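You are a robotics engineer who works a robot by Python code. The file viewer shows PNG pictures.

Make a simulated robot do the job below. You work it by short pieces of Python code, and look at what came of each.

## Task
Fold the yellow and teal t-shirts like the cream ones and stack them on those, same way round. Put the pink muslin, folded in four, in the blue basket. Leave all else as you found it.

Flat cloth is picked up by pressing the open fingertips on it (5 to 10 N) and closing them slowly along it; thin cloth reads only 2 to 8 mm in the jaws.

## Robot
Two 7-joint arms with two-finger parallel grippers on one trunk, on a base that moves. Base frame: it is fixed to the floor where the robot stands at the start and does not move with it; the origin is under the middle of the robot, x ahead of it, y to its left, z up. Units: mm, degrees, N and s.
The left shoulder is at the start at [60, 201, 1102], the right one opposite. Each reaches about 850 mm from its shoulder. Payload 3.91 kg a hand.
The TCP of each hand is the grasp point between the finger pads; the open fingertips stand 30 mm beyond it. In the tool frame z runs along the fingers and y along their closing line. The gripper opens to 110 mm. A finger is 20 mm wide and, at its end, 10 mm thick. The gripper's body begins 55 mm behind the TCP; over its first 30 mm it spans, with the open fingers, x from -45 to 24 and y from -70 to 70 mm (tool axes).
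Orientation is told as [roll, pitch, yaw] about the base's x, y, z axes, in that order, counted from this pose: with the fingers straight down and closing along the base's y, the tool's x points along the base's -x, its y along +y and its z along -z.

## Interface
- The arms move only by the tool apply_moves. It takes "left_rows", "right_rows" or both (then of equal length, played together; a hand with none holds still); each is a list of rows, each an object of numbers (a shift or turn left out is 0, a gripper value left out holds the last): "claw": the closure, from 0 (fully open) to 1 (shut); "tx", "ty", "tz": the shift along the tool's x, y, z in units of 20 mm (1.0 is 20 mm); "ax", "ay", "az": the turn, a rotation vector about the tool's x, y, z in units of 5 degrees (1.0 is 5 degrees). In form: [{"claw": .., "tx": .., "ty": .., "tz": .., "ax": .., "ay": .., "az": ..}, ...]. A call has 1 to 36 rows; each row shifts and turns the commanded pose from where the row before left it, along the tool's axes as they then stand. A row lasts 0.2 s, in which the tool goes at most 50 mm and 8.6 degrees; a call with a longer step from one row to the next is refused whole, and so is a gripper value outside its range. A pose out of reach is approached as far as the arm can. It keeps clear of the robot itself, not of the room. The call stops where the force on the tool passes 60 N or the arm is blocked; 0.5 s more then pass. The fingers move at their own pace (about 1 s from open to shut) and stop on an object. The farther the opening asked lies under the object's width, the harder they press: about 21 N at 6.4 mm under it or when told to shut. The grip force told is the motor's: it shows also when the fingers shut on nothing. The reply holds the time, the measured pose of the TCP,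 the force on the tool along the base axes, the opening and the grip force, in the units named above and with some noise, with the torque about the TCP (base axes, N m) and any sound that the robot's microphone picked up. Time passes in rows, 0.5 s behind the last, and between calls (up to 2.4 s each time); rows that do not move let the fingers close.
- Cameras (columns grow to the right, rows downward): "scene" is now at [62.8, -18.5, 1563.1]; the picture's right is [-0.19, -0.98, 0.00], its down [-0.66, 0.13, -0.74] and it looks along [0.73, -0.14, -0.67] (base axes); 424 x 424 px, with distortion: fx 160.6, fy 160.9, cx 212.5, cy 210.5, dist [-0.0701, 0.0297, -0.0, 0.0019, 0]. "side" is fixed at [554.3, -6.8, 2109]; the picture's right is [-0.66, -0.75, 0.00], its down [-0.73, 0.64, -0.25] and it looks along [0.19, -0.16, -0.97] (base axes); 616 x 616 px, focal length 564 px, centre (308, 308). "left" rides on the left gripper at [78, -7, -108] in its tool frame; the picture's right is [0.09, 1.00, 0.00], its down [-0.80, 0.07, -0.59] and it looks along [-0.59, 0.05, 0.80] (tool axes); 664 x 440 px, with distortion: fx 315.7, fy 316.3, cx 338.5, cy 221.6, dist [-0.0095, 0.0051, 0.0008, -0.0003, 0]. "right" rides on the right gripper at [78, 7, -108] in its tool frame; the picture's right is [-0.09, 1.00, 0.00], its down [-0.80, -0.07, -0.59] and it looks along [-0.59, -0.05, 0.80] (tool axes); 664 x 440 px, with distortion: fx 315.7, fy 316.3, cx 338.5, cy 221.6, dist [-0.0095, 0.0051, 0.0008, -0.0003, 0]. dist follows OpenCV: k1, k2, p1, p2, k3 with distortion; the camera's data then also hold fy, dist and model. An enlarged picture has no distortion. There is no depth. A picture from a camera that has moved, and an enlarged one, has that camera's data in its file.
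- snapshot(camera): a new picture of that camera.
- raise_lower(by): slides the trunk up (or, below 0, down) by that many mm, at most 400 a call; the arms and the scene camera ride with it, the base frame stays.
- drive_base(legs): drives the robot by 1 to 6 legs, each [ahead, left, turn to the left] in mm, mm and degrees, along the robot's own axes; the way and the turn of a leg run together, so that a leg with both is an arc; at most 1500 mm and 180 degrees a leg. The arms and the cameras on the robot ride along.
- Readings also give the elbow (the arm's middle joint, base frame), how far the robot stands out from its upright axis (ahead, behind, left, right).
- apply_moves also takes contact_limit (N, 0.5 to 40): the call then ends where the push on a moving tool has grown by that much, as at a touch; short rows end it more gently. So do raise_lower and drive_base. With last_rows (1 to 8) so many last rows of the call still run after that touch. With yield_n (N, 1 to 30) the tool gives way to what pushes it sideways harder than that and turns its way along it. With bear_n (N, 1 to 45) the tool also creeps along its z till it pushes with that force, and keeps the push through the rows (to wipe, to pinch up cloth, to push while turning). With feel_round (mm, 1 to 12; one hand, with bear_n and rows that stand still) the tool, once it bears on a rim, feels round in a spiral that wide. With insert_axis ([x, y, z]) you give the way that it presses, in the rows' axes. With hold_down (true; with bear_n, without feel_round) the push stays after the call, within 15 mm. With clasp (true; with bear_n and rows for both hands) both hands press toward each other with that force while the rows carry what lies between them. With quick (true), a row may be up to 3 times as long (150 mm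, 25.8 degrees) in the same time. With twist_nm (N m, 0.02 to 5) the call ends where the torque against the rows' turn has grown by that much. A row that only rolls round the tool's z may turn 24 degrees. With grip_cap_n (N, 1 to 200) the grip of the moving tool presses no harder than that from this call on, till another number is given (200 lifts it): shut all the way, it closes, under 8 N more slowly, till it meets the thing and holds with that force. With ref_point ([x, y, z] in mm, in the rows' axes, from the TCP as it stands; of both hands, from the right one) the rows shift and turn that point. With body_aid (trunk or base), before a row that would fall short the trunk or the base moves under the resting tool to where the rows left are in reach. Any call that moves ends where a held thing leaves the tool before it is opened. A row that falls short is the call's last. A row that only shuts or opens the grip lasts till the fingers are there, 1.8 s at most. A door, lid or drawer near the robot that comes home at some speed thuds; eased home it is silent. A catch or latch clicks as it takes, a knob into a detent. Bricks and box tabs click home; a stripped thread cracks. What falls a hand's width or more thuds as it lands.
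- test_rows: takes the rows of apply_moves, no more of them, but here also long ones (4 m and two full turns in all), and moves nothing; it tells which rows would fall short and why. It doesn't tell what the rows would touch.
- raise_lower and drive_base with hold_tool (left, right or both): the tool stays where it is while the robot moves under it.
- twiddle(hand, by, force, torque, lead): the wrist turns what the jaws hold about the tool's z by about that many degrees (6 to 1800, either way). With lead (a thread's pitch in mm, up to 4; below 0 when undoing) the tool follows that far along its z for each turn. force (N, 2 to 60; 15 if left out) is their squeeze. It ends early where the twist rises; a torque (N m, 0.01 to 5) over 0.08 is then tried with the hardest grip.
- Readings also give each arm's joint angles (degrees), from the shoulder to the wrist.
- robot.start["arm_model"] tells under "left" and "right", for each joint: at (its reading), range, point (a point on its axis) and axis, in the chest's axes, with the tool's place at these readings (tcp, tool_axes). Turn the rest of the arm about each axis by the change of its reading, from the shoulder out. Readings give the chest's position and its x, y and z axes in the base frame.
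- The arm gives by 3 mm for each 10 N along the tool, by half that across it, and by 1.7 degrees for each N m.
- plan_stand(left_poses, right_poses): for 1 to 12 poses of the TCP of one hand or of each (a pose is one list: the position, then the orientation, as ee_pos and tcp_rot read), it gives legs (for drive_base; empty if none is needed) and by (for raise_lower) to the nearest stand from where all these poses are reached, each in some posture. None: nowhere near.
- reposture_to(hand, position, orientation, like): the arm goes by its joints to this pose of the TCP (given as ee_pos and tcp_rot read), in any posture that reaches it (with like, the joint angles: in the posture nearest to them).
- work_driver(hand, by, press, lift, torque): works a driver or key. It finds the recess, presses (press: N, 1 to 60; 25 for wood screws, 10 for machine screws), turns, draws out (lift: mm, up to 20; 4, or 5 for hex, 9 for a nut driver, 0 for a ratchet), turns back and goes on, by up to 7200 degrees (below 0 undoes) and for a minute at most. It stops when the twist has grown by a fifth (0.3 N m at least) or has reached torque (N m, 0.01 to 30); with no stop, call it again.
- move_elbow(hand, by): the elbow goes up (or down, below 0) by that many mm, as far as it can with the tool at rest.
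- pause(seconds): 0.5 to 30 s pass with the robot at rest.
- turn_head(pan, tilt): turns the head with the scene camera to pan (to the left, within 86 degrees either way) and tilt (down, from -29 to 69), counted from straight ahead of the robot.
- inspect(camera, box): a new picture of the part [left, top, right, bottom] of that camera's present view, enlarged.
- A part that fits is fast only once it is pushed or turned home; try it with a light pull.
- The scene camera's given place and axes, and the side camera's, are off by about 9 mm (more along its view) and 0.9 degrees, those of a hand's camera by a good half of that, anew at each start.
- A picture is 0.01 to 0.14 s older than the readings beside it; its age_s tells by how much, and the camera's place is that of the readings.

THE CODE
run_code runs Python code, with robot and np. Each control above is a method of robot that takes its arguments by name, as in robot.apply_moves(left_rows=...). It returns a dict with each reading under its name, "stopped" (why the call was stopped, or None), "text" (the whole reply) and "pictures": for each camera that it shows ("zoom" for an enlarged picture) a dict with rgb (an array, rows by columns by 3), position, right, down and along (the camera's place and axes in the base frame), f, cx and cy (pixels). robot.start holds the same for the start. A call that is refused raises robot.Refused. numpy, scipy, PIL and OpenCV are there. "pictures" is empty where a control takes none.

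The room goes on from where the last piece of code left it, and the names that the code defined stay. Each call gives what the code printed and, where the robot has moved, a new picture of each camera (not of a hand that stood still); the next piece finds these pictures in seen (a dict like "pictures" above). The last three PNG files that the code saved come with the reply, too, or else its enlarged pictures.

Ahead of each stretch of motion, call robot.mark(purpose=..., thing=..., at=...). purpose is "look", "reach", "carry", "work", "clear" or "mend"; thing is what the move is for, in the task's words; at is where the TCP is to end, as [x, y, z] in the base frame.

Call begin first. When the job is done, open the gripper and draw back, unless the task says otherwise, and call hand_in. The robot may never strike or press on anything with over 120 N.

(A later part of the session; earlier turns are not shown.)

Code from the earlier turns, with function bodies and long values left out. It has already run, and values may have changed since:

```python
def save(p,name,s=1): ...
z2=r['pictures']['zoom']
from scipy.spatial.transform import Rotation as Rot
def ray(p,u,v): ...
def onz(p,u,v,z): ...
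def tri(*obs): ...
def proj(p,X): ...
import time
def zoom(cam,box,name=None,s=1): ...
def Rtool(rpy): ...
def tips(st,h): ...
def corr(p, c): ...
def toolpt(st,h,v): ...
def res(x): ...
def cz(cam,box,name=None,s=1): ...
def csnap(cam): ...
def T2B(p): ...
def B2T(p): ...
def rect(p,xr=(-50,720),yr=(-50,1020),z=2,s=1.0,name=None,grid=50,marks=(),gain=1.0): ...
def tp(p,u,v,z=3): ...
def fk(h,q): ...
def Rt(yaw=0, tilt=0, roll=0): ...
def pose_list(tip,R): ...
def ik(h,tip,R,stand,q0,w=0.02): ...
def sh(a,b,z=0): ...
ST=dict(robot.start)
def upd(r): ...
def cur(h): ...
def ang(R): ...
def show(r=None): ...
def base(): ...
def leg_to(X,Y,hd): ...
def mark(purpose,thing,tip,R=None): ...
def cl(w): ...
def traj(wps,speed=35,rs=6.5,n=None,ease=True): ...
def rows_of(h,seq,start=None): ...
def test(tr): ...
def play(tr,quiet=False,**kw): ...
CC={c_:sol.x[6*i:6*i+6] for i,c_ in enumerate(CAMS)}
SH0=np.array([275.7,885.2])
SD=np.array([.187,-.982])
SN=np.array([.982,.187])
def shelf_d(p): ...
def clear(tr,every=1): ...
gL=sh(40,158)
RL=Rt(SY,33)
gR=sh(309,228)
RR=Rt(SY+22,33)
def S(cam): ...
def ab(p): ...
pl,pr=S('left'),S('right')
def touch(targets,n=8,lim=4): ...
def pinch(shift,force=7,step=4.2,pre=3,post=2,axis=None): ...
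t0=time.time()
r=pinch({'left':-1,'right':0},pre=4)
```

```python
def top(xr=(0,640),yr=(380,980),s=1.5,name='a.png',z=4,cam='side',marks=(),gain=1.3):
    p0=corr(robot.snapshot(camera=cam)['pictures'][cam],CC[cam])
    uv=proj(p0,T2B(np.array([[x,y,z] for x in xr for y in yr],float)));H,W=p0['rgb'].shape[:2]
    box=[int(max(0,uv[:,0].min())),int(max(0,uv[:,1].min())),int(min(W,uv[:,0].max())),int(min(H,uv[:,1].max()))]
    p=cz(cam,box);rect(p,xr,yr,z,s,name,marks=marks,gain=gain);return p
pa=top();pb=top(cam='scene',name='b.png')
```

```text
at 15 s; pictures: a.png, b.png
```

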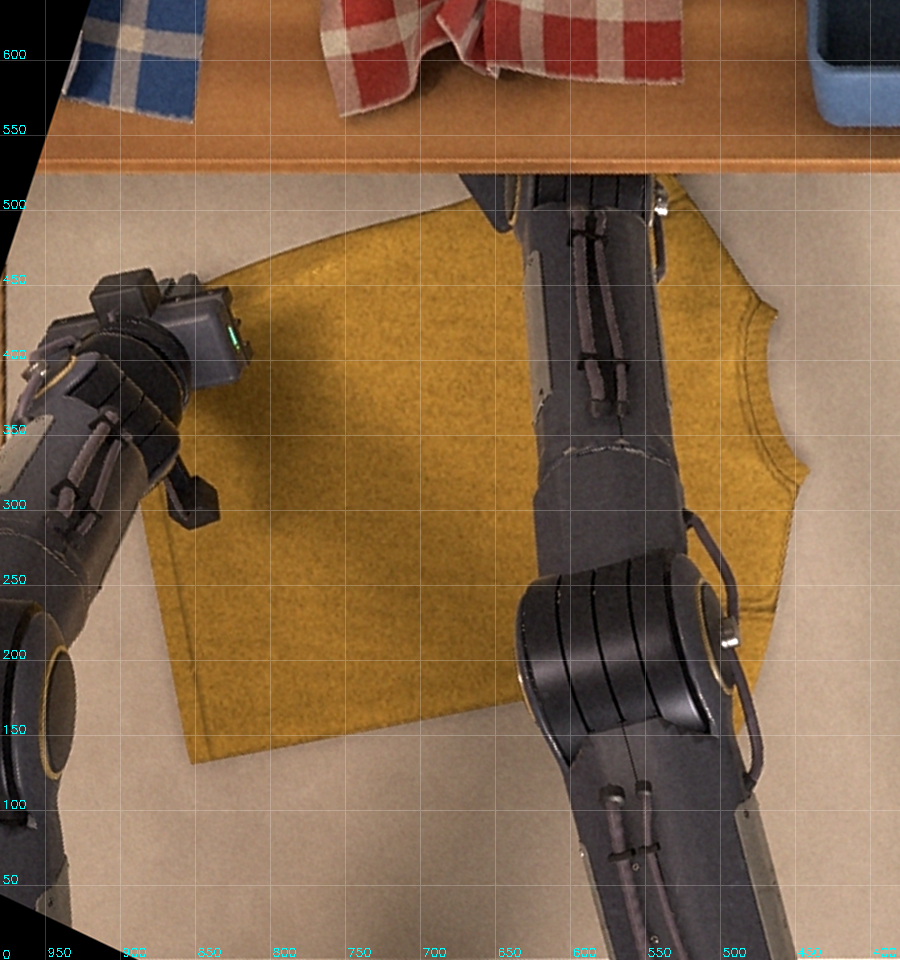

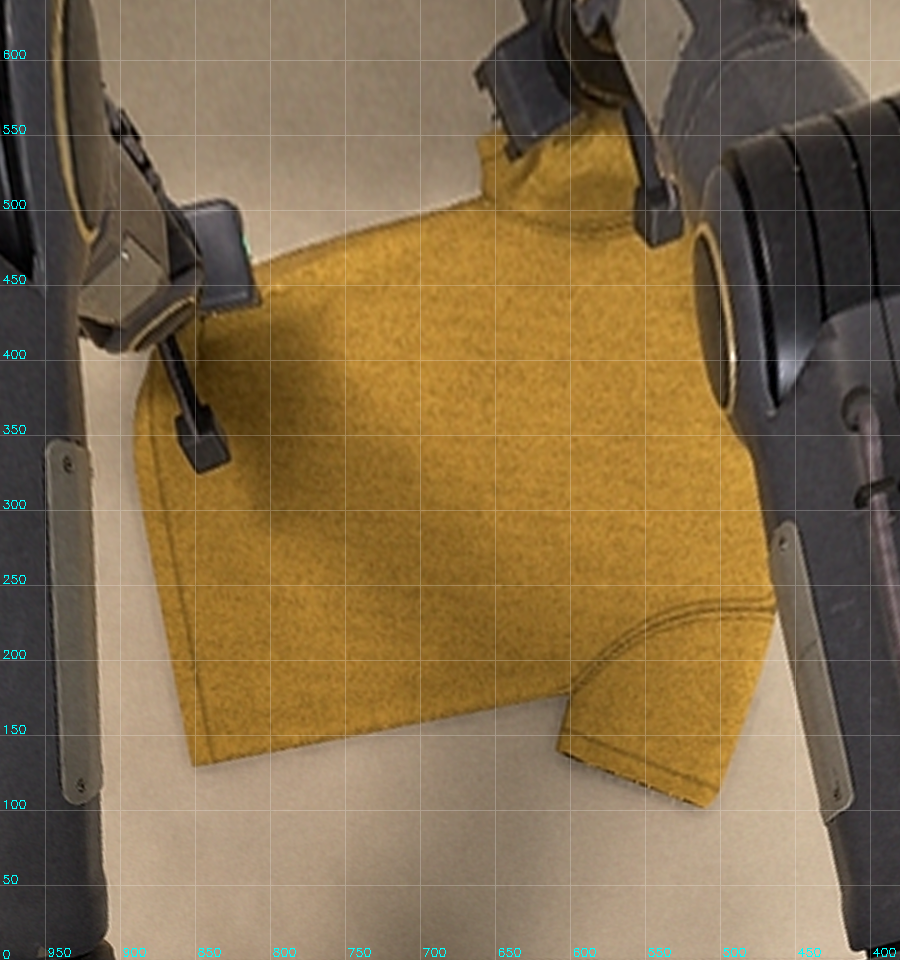

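```python
SH0=np.array([295,884.]);SY=11.2;SD=np.array([np.sin(np.radians(SY)),-np.cos(np.radians(SY))]);SN=np.array([-SD[1],SD[0]])
print(ab(cur('left')[0]),ab(cur('right')[0]))
wl=[(sh(58,124,42),Rt(SY,38)),(sh(56,94,68),Rt(SY,41)),(sh(54,62,58),Rt(SY,42)),(sh(52,30,26),Rt(SY,42))]
wr=[(sh(303,165,60),Rt(SY+14,39)),(sh(304,100,112),Rt(SY+2,41)),(sh(305,32,88),Rt(SY-10,42)),(sh(306,-38,26),Rt(SY-18,42))]
tr=traj({'left':wl,'right':wr},speed=22)
ok=test(tr);clear(tr)
if ok:
    mark('work','yellow t-shirt',*wr[-1]);r=play(tr)
    pa=top();pb=top(cam='scene',name='b.png')
```

```text
[ 58.5 138.7] [303.2 209.6]
17 rows: every row is in reach
left wrist-shelf 183 forearm-shelf 168 ik err 0.0 q end [-43.  82. -57. 114. -19. -34.  63.] elbow [ 96. 634. 445.] wrist [180. 808. 201.]
right wrist-shelf 115 forearm-shelf 109 ik err 0.0 q end [-36.  69. -18. 110.  46. -33. -14.] elbow [104. 560. 505.] wrist [161. 595. 201.]
wrist-wrist 214 elbows 95
t 19.9 stopped None []
  left tip [334.4 838.3  24.5] ytr [11.3 41.9 -0.3] F [ 0.2 -0.5  0.3] w 3.9 g 21.2 elb [117. 690. 483.] q [-35.  73. -46. 115.  -6. -32.  40.]
  right tip [316.6 576.   22.1] ytr [-6.6 41.6 -0.4] F [ 0.3 -0.1  0.2] w 3.5 g 20.7 elb [110. 557. 504.] q [-36.  68. -17. 111.  46. -34. -15.]
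at 20 s; pictures: scene, right, left, side, a.png, b.png
```

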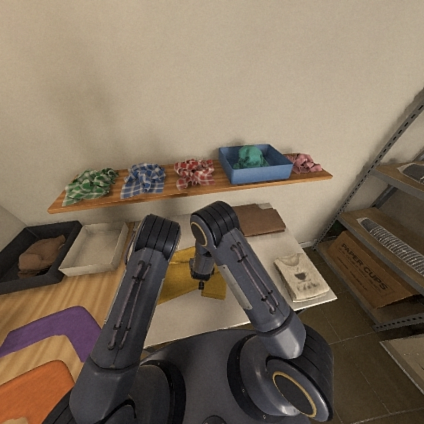

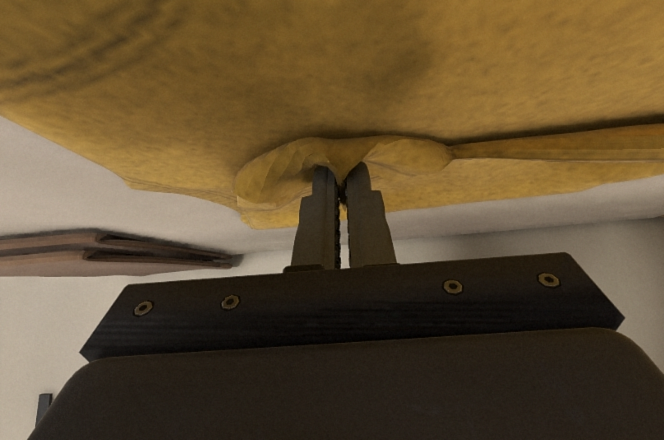

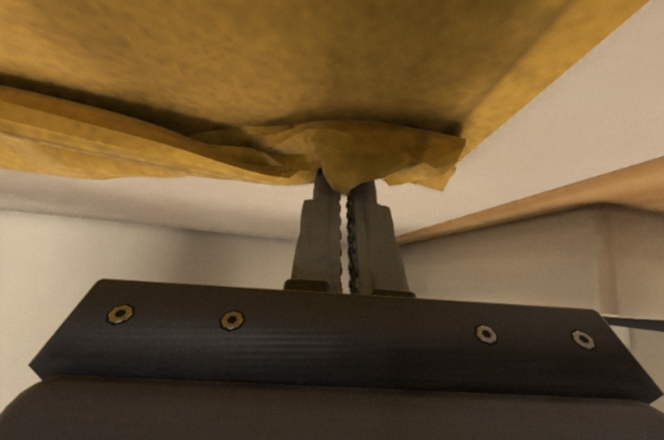

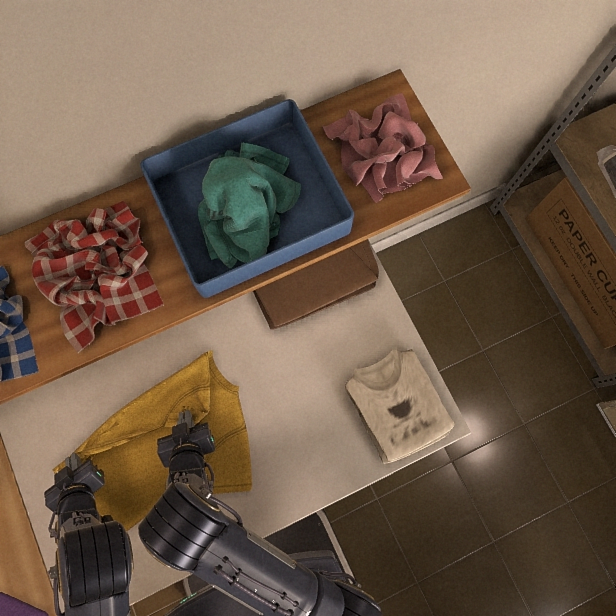

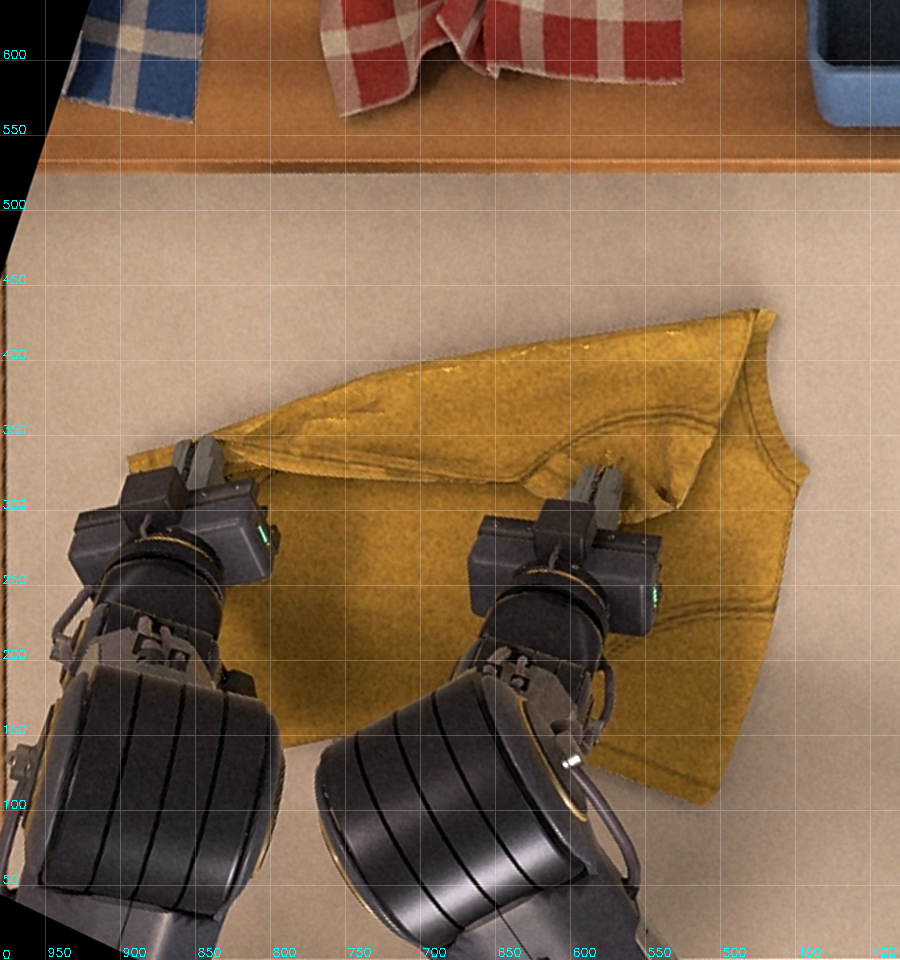

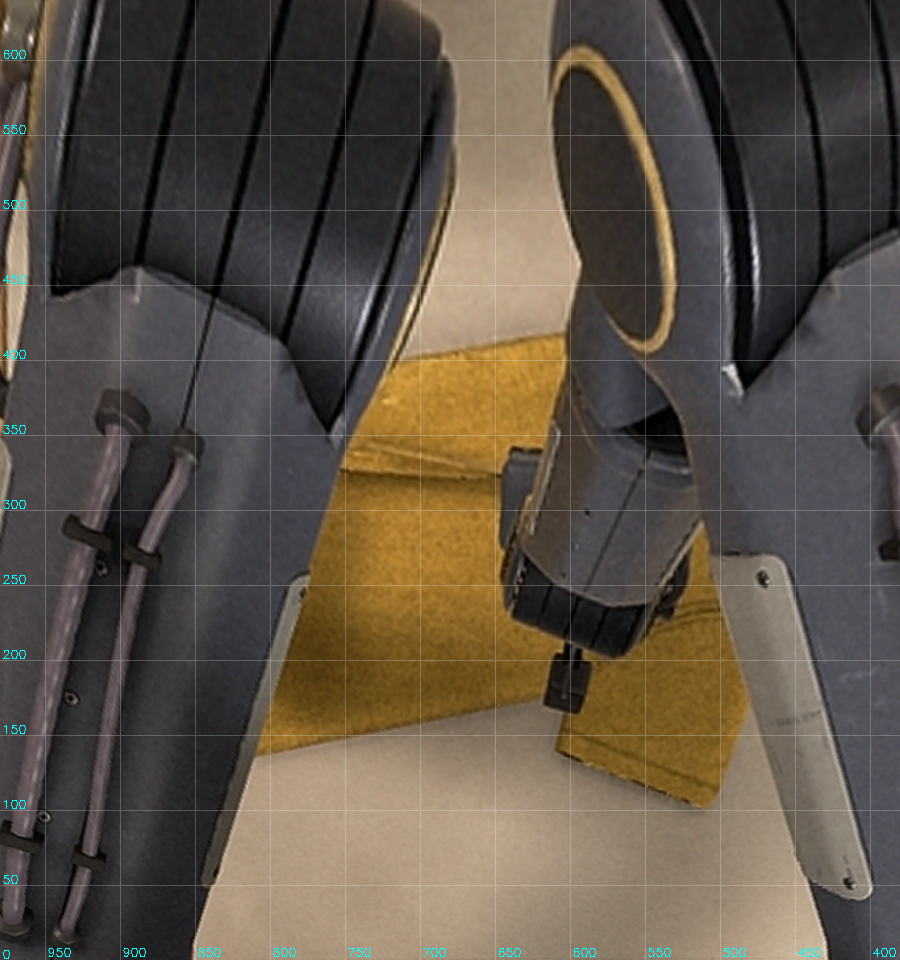

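```python
zoom('side',[40,410,140,510],'a.png',1.5);zoom('side',[130,345,250,465],'b.png',1.5);zoom('left',[150,80,500,240],'c.png',1.5)
```

```text
at 20 s; pictures: a.png, b.png, c.png
```

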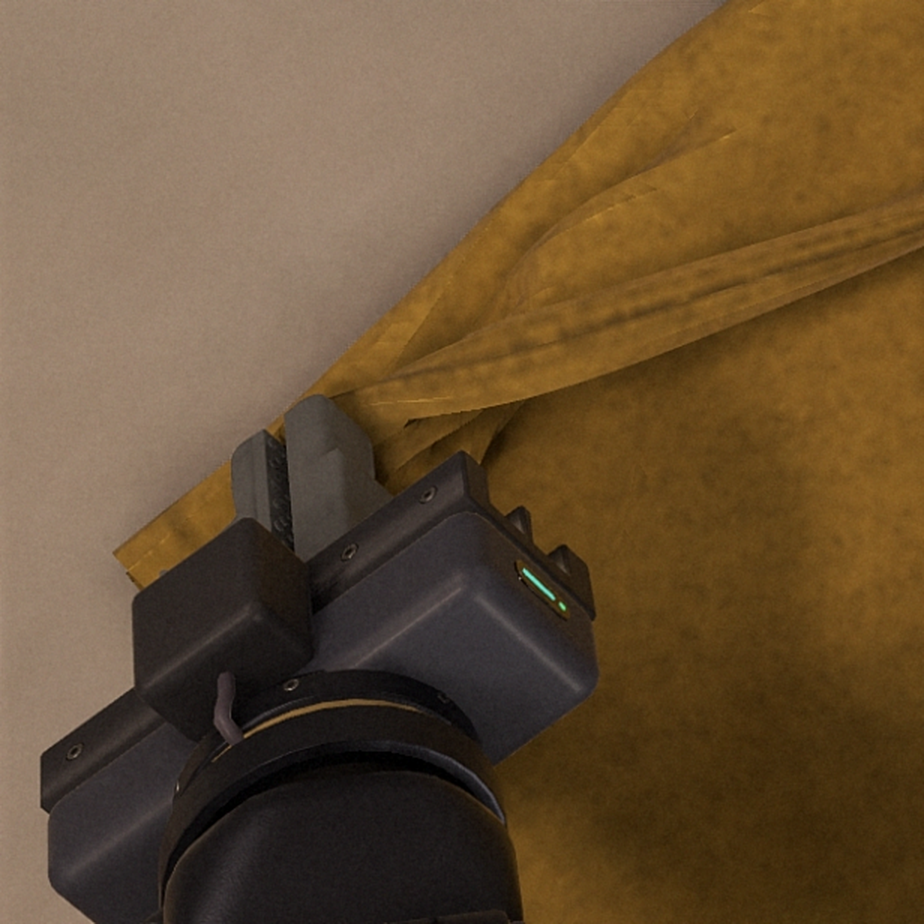

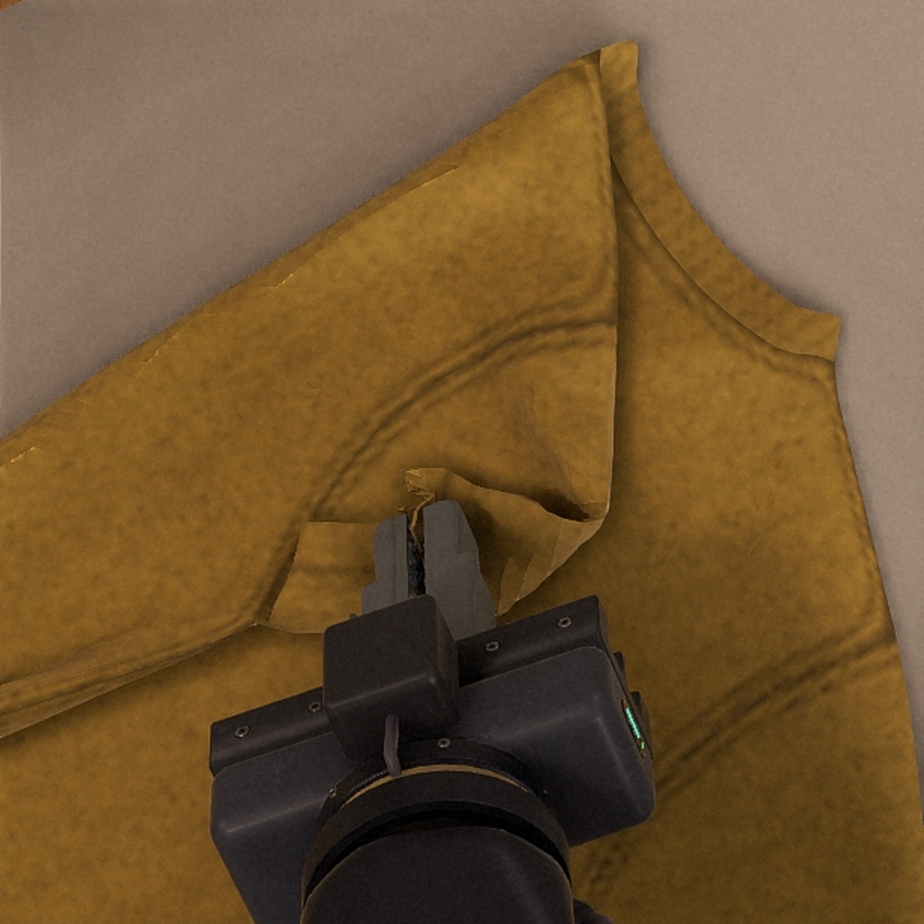

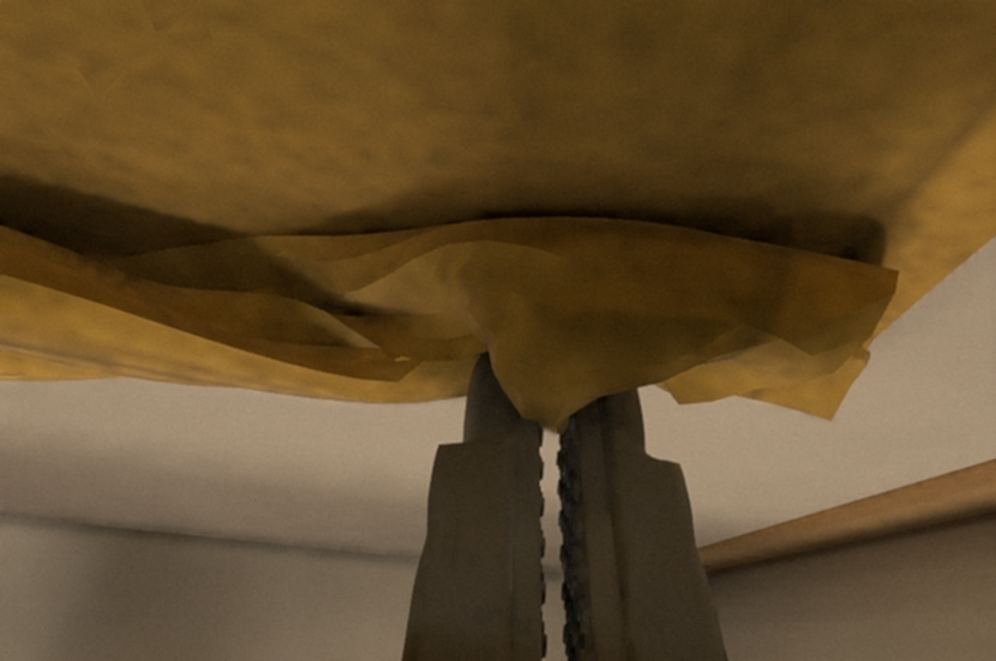

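```python
wl=[(sh(54,62,56),Rt(SY,43)),(sh(54,104,56),Rt(SY,44))]
wr=[(sh(305,28,92),Rt(SY-10,43)),(sh(304,100,112),Rt(SY,44))]
tr=traj({'left':wl,'right':wr},speed=24)
ok=test(tr);clear(tr)
if ok:
    mark('mend','yellow t-shirt',*wr[-1]);r=play(tr)
    pa=top();pb=top(cam='scene',name='b.png')
```

```text
10 rows: every row is in reach
left wrist-shelf 217 forearm-shelf 211 ik err 0.0 q end [-30.  69. -46. 102. -11. -21.  39.] elbow [121. 724. 494.] wrist [247. 819. 225.]
right wrist-shelf 148 forearm-shelf 148 ik err 0.0 q end [-30.  62. -23.  88.  38.  -7. -32.] elbow [107. 516. 526.] wrist [292. 573. 281.]
wrist-wrist 215 elbows 141
t 22.4 stopped None []
  left tip [407.2 851.5  56.3] ytr [11.1 43.7  0. ] F [ 0.1 -0.1  0. ] w 3.9 g 20.5 elb [123. 725. 499.] q [-30.  68. -46. 103. -10. -21.  38.]
  right tip [451.7 605.2 112.2] ytr [11.3 44.3 -0.2] F [ 0.3 -0.3 -0.5] w 3.5 g 21.1 elb [109. 515. 530.] q [-31.  61. -22.  90.  37.  -9. -31.]
at 23 s; pictures: scene, right, left, side, a.png, b.png
```

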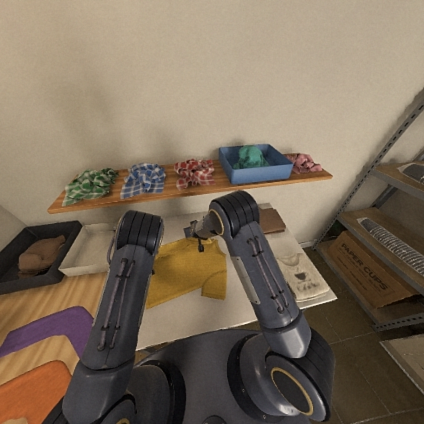

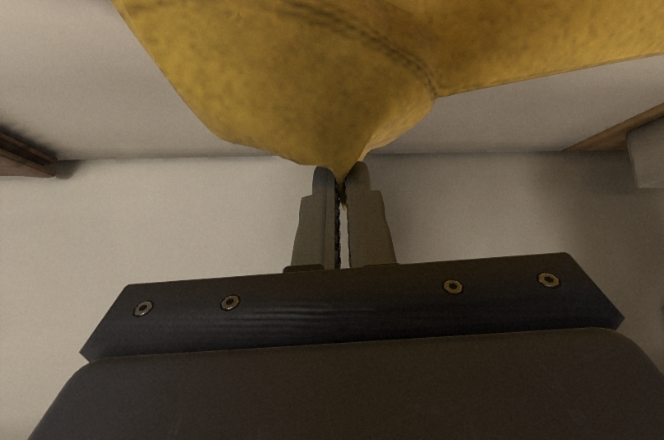

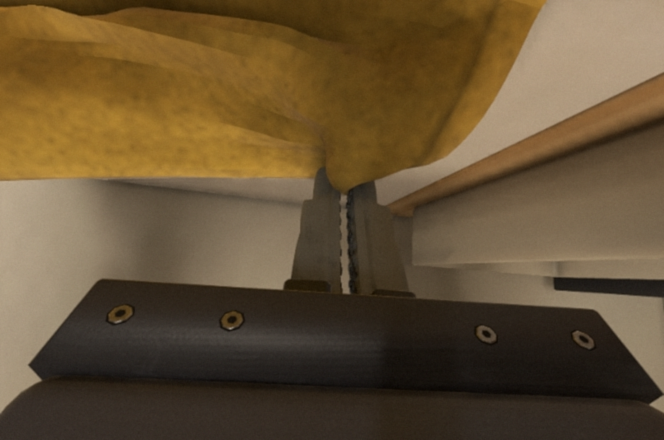

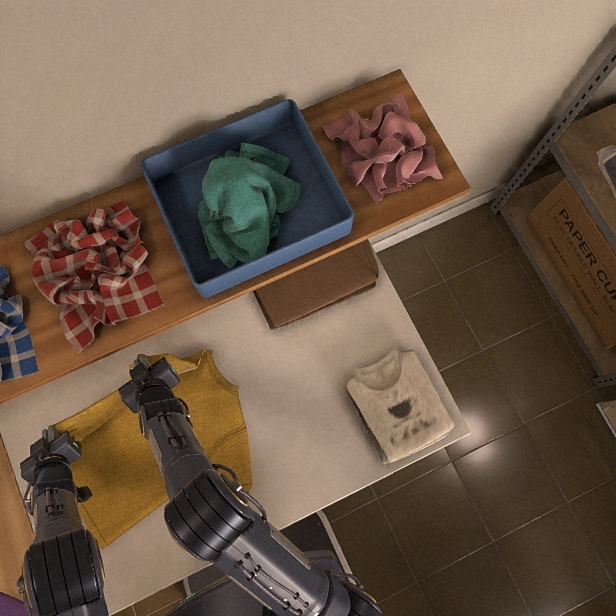

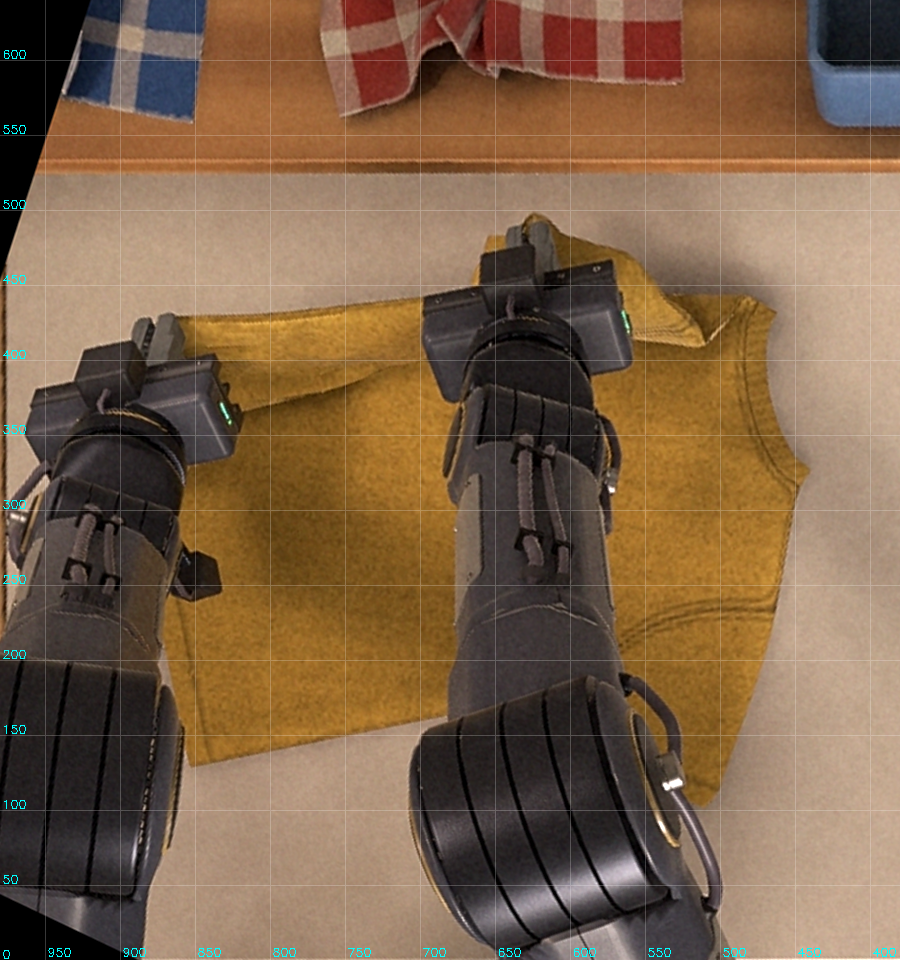

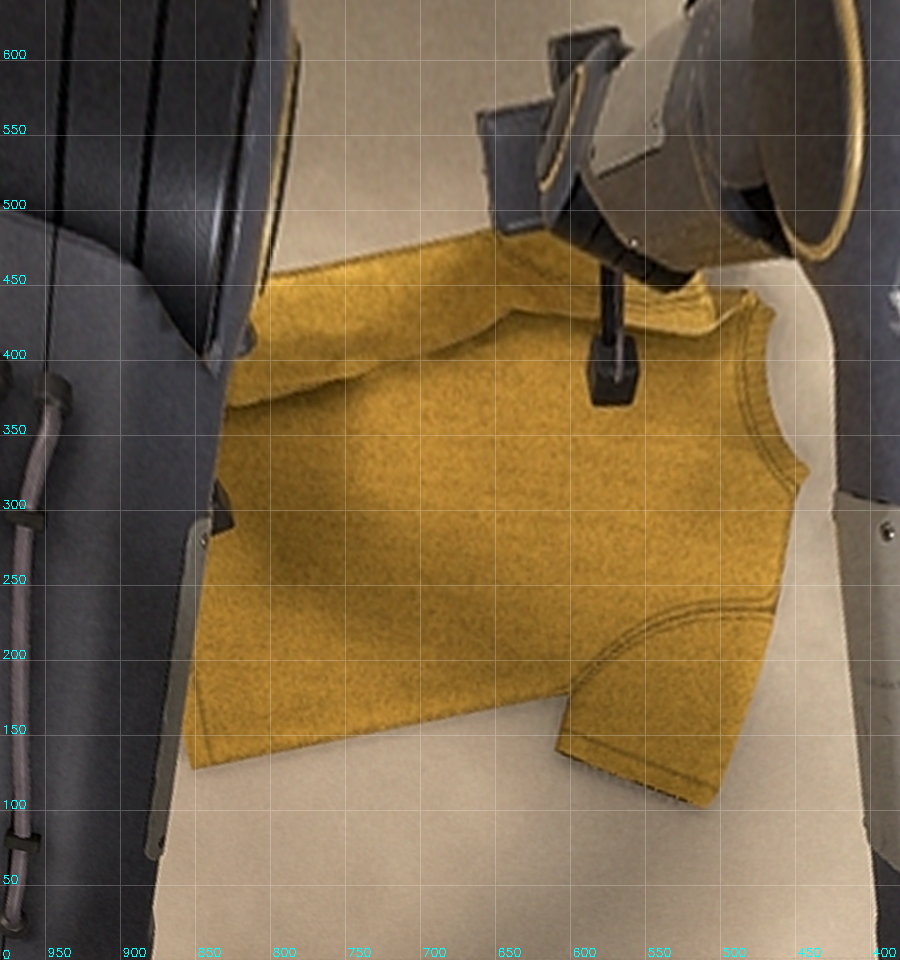

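```python
def Rsh(yaw,lean,base_yaw=None):
    # hand with given yaw, leaned about the shirt's long axis: lean>0 = fingers point to +b
    by=SY if base_yaw is None else base_yaw
    Rz=Rot.from_euler('z',by,degrees=True)
    return (Rz*Rot.from_euler('y',-lean,degrees=True)*Rz.inv()).as_matrix()@Rt(yaw)
tr=traj({'left':[(sh(56,126,36),Rt(SY,38)),(sh(58,140,14),Rt(SY,33))],'right':[(sh(304,145,78),Rt(SY+8,42)),(sh(303,185,40),Rt(SY+16,38))]},speed=24)
ok=test(tr);clear(tr)
if ok:
    mark('mend','yellow t-shirt',sh(58,140,14),Rt(SY,33));r=play(tr)
    p,R=cur('left')
    seq=[(p+[0,0,0],R,20),(p+[0,0,1],R,42),(p+[0,0,4],R,42)]
    t2=traj({'left':[(sh(50,135,45),Rsh(SY-20,28),42),(sh(30,140,32),Rsh(SY-90,0),42)]},speed=30,rs=8)
    t2={'left':seq+t2['left']}
    ok=test(t2);clear(t2)
    if ok:
        mark('mend','yellow t-shirt',sh(30,140,32));r=play(t2)
    pa=top();pb=top(cam='scene',name='b.png')
```

```text
7 rows: every row is in reach
left wrist-shelf 180 forearm-shelf 165 ik err 0.0 q end [-15.  68. -31.  84. -20.   0.  36.] elbow [151. 797. 473.] wrist [318. 829. 211.]
right wrist-shelf 127 forearm-shelf 113 ik err 0.0 q end [-17.  79. -19.  54.  28.  17. -39.] elbow [167. 498. 417.] wrist [407. 557. 225.]
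wrist-wrist 258 elbows 221
t 24.5 stopped None []
  left tip [443.6 854.4  13.8] ytr [11.2 33.   0. ] F [0.1 0.  0.2] w 3.9 g 21.1 elb [152. 793. 477.] q [-16.  68. -32.  86. -20.  -1.  36.]
  right tip [535.2 622.6  40.4] ytr [27.1 37.8  0. ] F [ 0.3 -0.4 -0.2] w 3.5 g 20.2 elb [169. 496. 425.] q [-17.  78. -18.  56.  26.  16. -38.]
17 rows: every row is in reach
left wrist-shelf 89 forearm-shelf 75 ik err 0.0 q end [ 12.  71.  13.  48. -37.  64. -69.] elbow [162. 929. 405.] wrist [438. 882. 267.]
t 28.8 stopped None []
  left tip [438.3 882.1  31. ] ytr [-78.8  -0.1   0.1] F [ 0.1 -0.2 -0.2] w 42.1 g 0.1 elb [162. 939. 409.] q [ 13.  70.  16.  51. -40.  63. -67.]
  right tip [535.8 623.   40. ] ytr [27.  37.8  0. ] F [ 0.2 -0.1 -0.4] w 3.5 g 20.6 elb [169. 496. 424.] q [-17.  78. -18.  56.  26.  16. -38.]
at 29 s; pictures: scene, right, left, side, a.png, b.png
```

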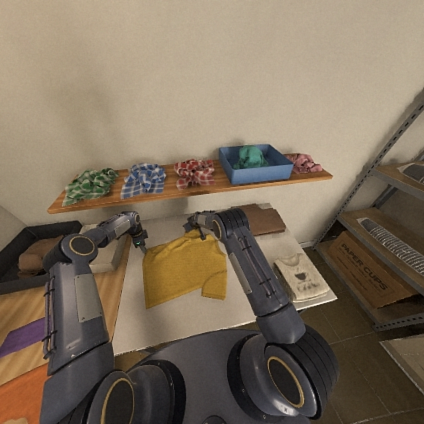

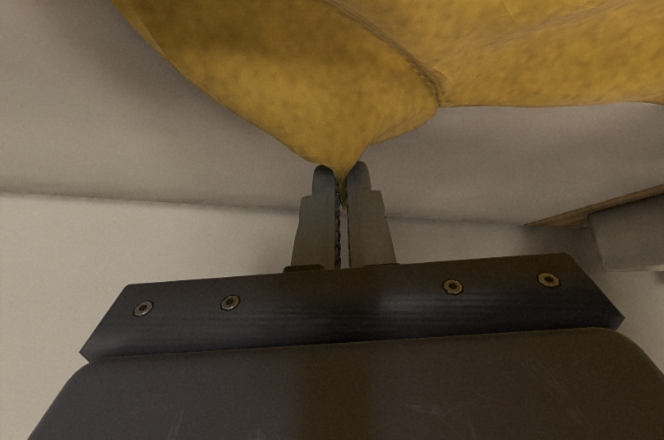

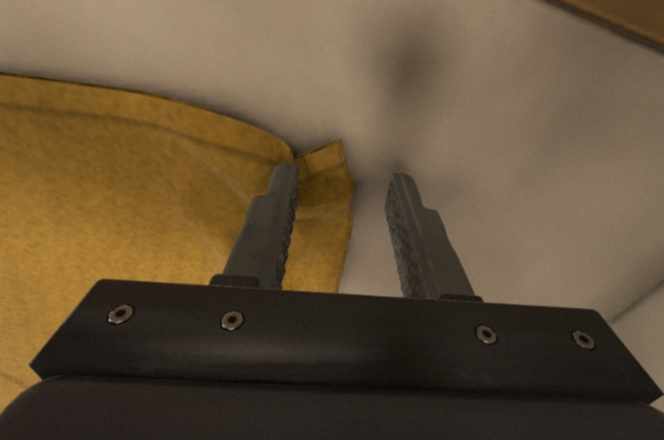

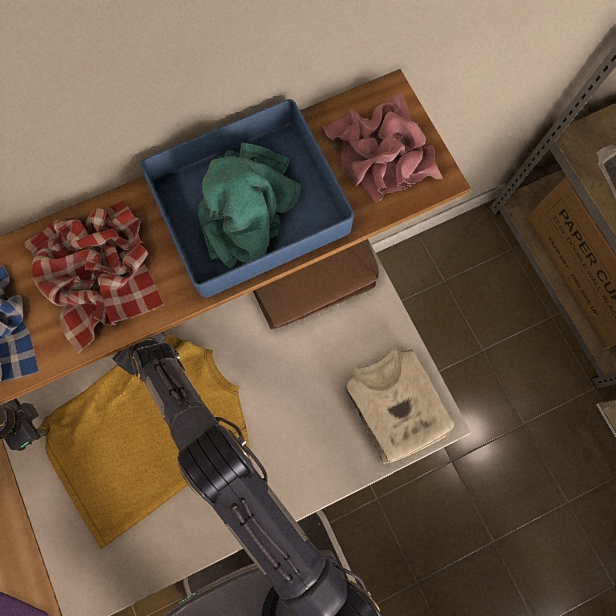

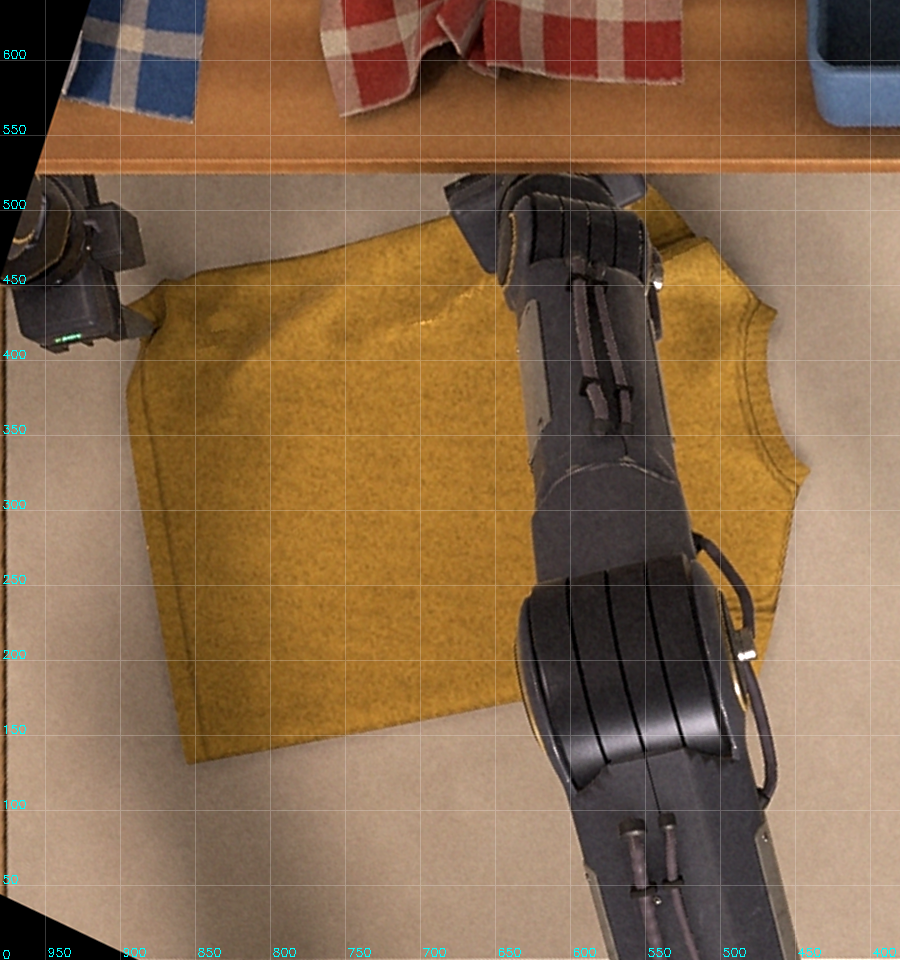

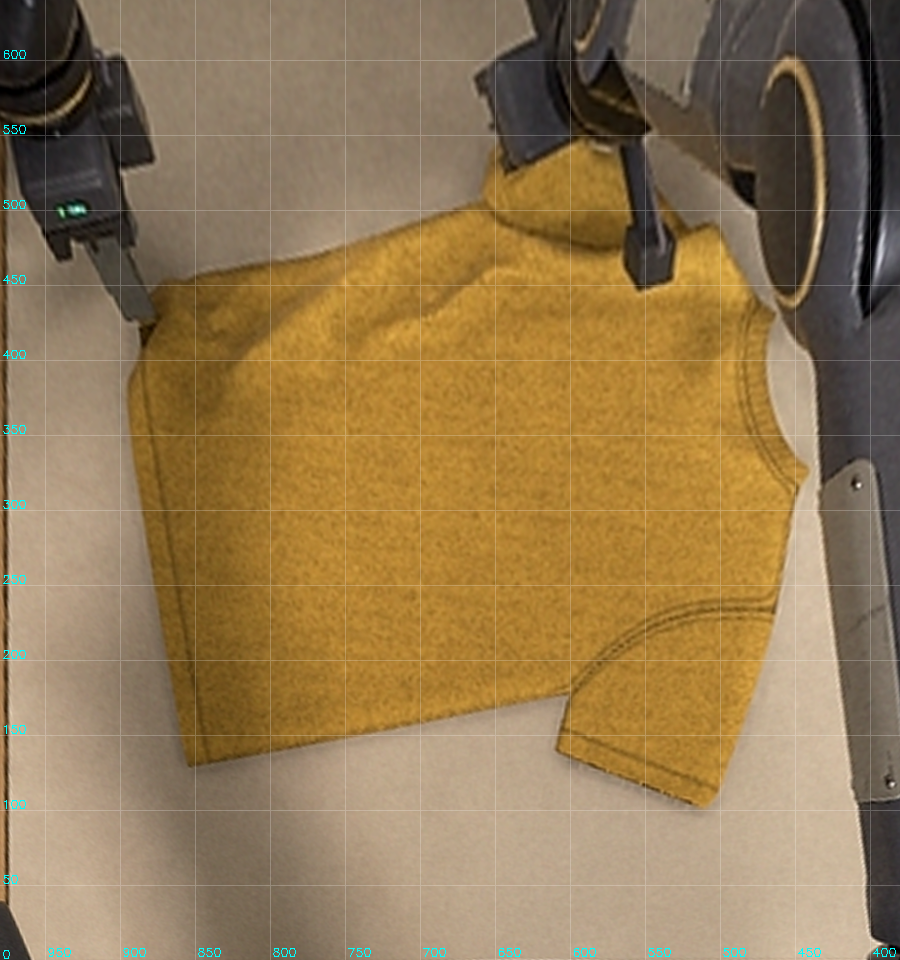

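```python
q1=cz('side',[15,385,105,475],'a.png',1.4);q2=cz('left',[150,90,450,290],'b.png',1.4);q3=cz('scene',[125,225,185,285],'c.png',2)
```

```text
at 29 s; pictures: a.png, b.png, c.png
```

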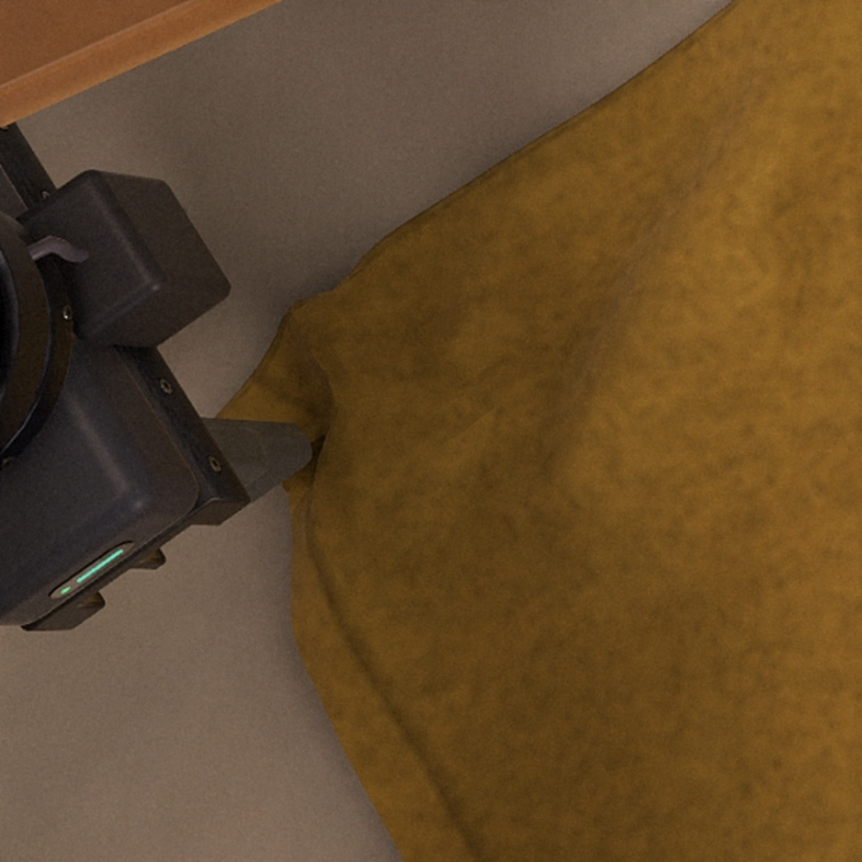

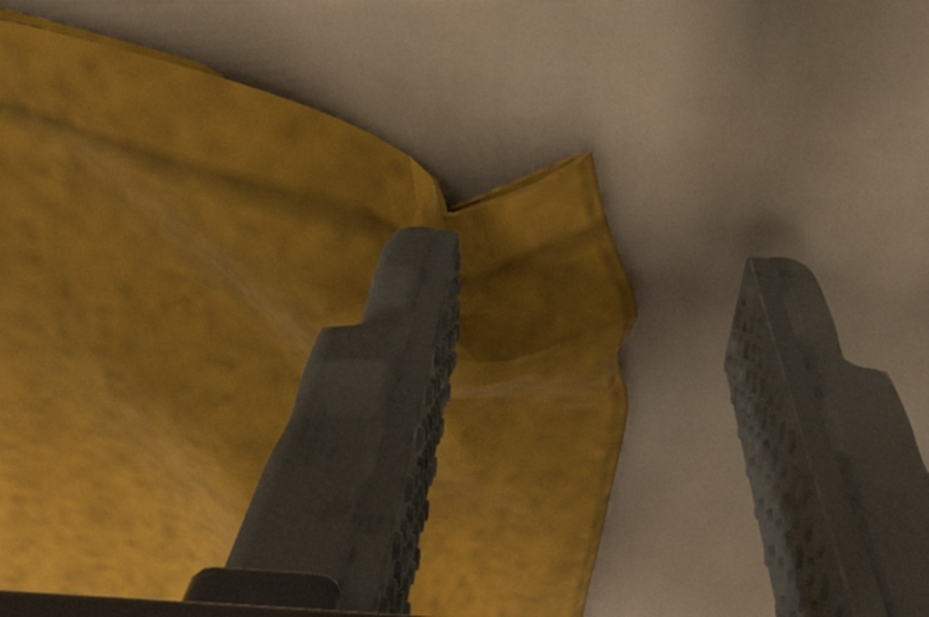

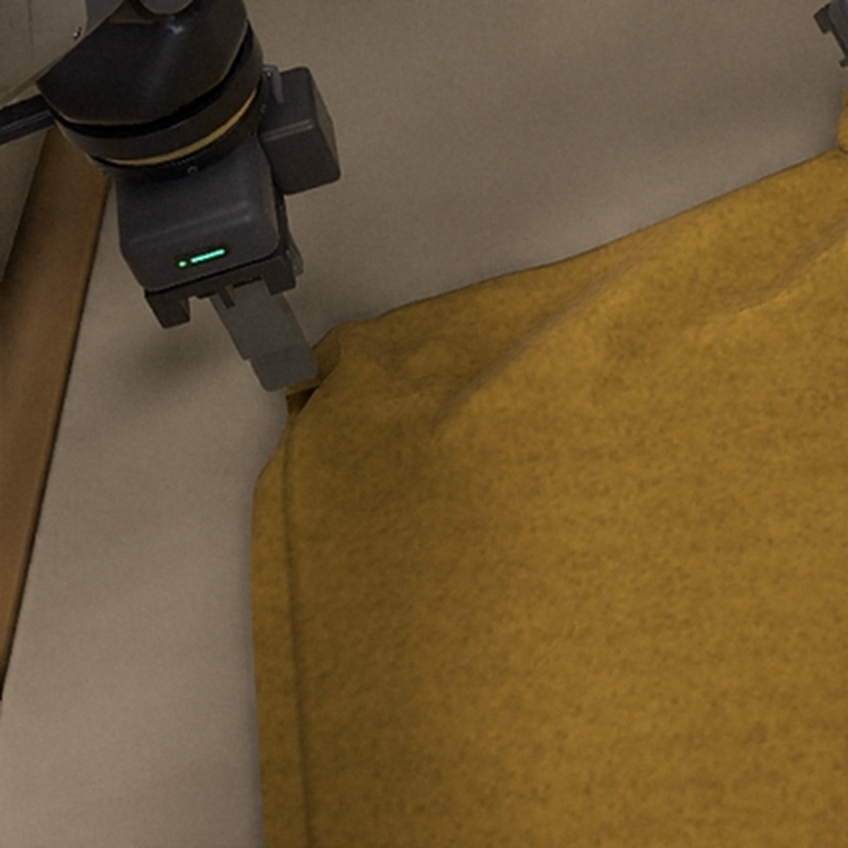

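```python
def t3(*o):
    X,e=tri(*o);X=B2T(X);return X.round(1),ab(X),e
k=1.4
print('raised edge',t3((q2,637/k,315/k),(q1,292/k,308/k),(q3,342/2,323/2)))
print('notch',t3((q2,618/k,352/k),(q1,332/k,292/k),(q3,365/2,324/2)))
print('corner',t3((q2,592/k,153/k),(q1,205/k,430/k)))
print('crease',t3((q2,447/k,211/k),(q3,288/2,398/2)))
print('hem',t3((q2,225/k,78/k),(q1,293/k,630/k),(q3,253/2,490/2)))
print('edge',t3((q2,626/k,420/k),(q1,385/k,238/k)))
```

```text
raised edge (array([450.5, 868. ,   7.9]), array([ 45.9, 149.4]), [0.6, 1.8, 1.4])
notch (array([449.8, 858.7,   6.5]), array([ 54.9, 147. ]), [0.6, 2.0, 1.5])
corner (array([432.4, 896.5,  11. ]), array([ 14.4, 137.2]), [0.0, 0.0])
crease (array([412. , 882. ,  15.2]), array([ 24.7, 114.3]), [0.2, 0.2])
hem (array([376.4, 892.4,  11.9]), array([ 7.6, 81.5]), [1.6, 3.0, 1.7])
edge (array([456.6, 844. ,   7.7]), array([ 70.6, 150.8]), [1.1, 1.1])
at 29 s; pictures: none, as the robot has not moved
```

```python
RA=Rsh(SY-90,0)
mark('reach','yellow t-shirt',sh(44,126,5))
p,R=cur('left')
tr={'left':[(sh(36,134,28),RA,37),(sh(44,126,22),RA,37),(sh(44,126,16),RA,37),(sh(44,126,11),RA,37),(sh(44,126,7),RA,37),(sh(44,126,4),RA,37),(sh(44,126,1),RA,37)]}
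r=play(tr,contact_limit=4)
mark('work','yellow t-shirt',sh(44,126,5))
r=pinch({'left':0},pre=3)
pa=top()
```

```text
t 31.3 stopped stopped in row 7 (left hand): the force on the tool changed by as much as was asked; the commanded pose now lies on the row's line, as far along as the tool got []
  left tip [427.5 865.4   7.6] ytr [-78.8  -0.2   0. ] F [0.2 0.4 1.8] w 37.1 g 0.1 elb [166. 933. 404.] q [ 12.  71.  15.  54. -41.  59. -64.]
  right tip [535.7 622.9  40. ] ytr [27.  37.8  0. ] F [ 0.2 -0.1 -0.5] w 3.5 g 20.8 elb [170. 496. 424.] q [-17.  78. -18.  56.  26.  16. -38.]
t 36.3 stopped None []
  left tip [427.6 864.9   7.1] ytr [-78.6  -0.1  -0.1] F [-0.5 -0.1  7. ] w 3.5 g 21.5 elb [166. 932. 403.] q [ 12.  72.  15.  54. -41.  59. -64.]
  right tip [535.5 622.8  40.2] ytr [27.  37.8  0. ] F [ 0.4 -0.1 -0.2] w 3.5 g 21.1 elb [170. 496. 424.] q [-17.  78. -18.  56.  26.  16. -38.]
at 36 s; pictures: scene, left, side, a.png
```

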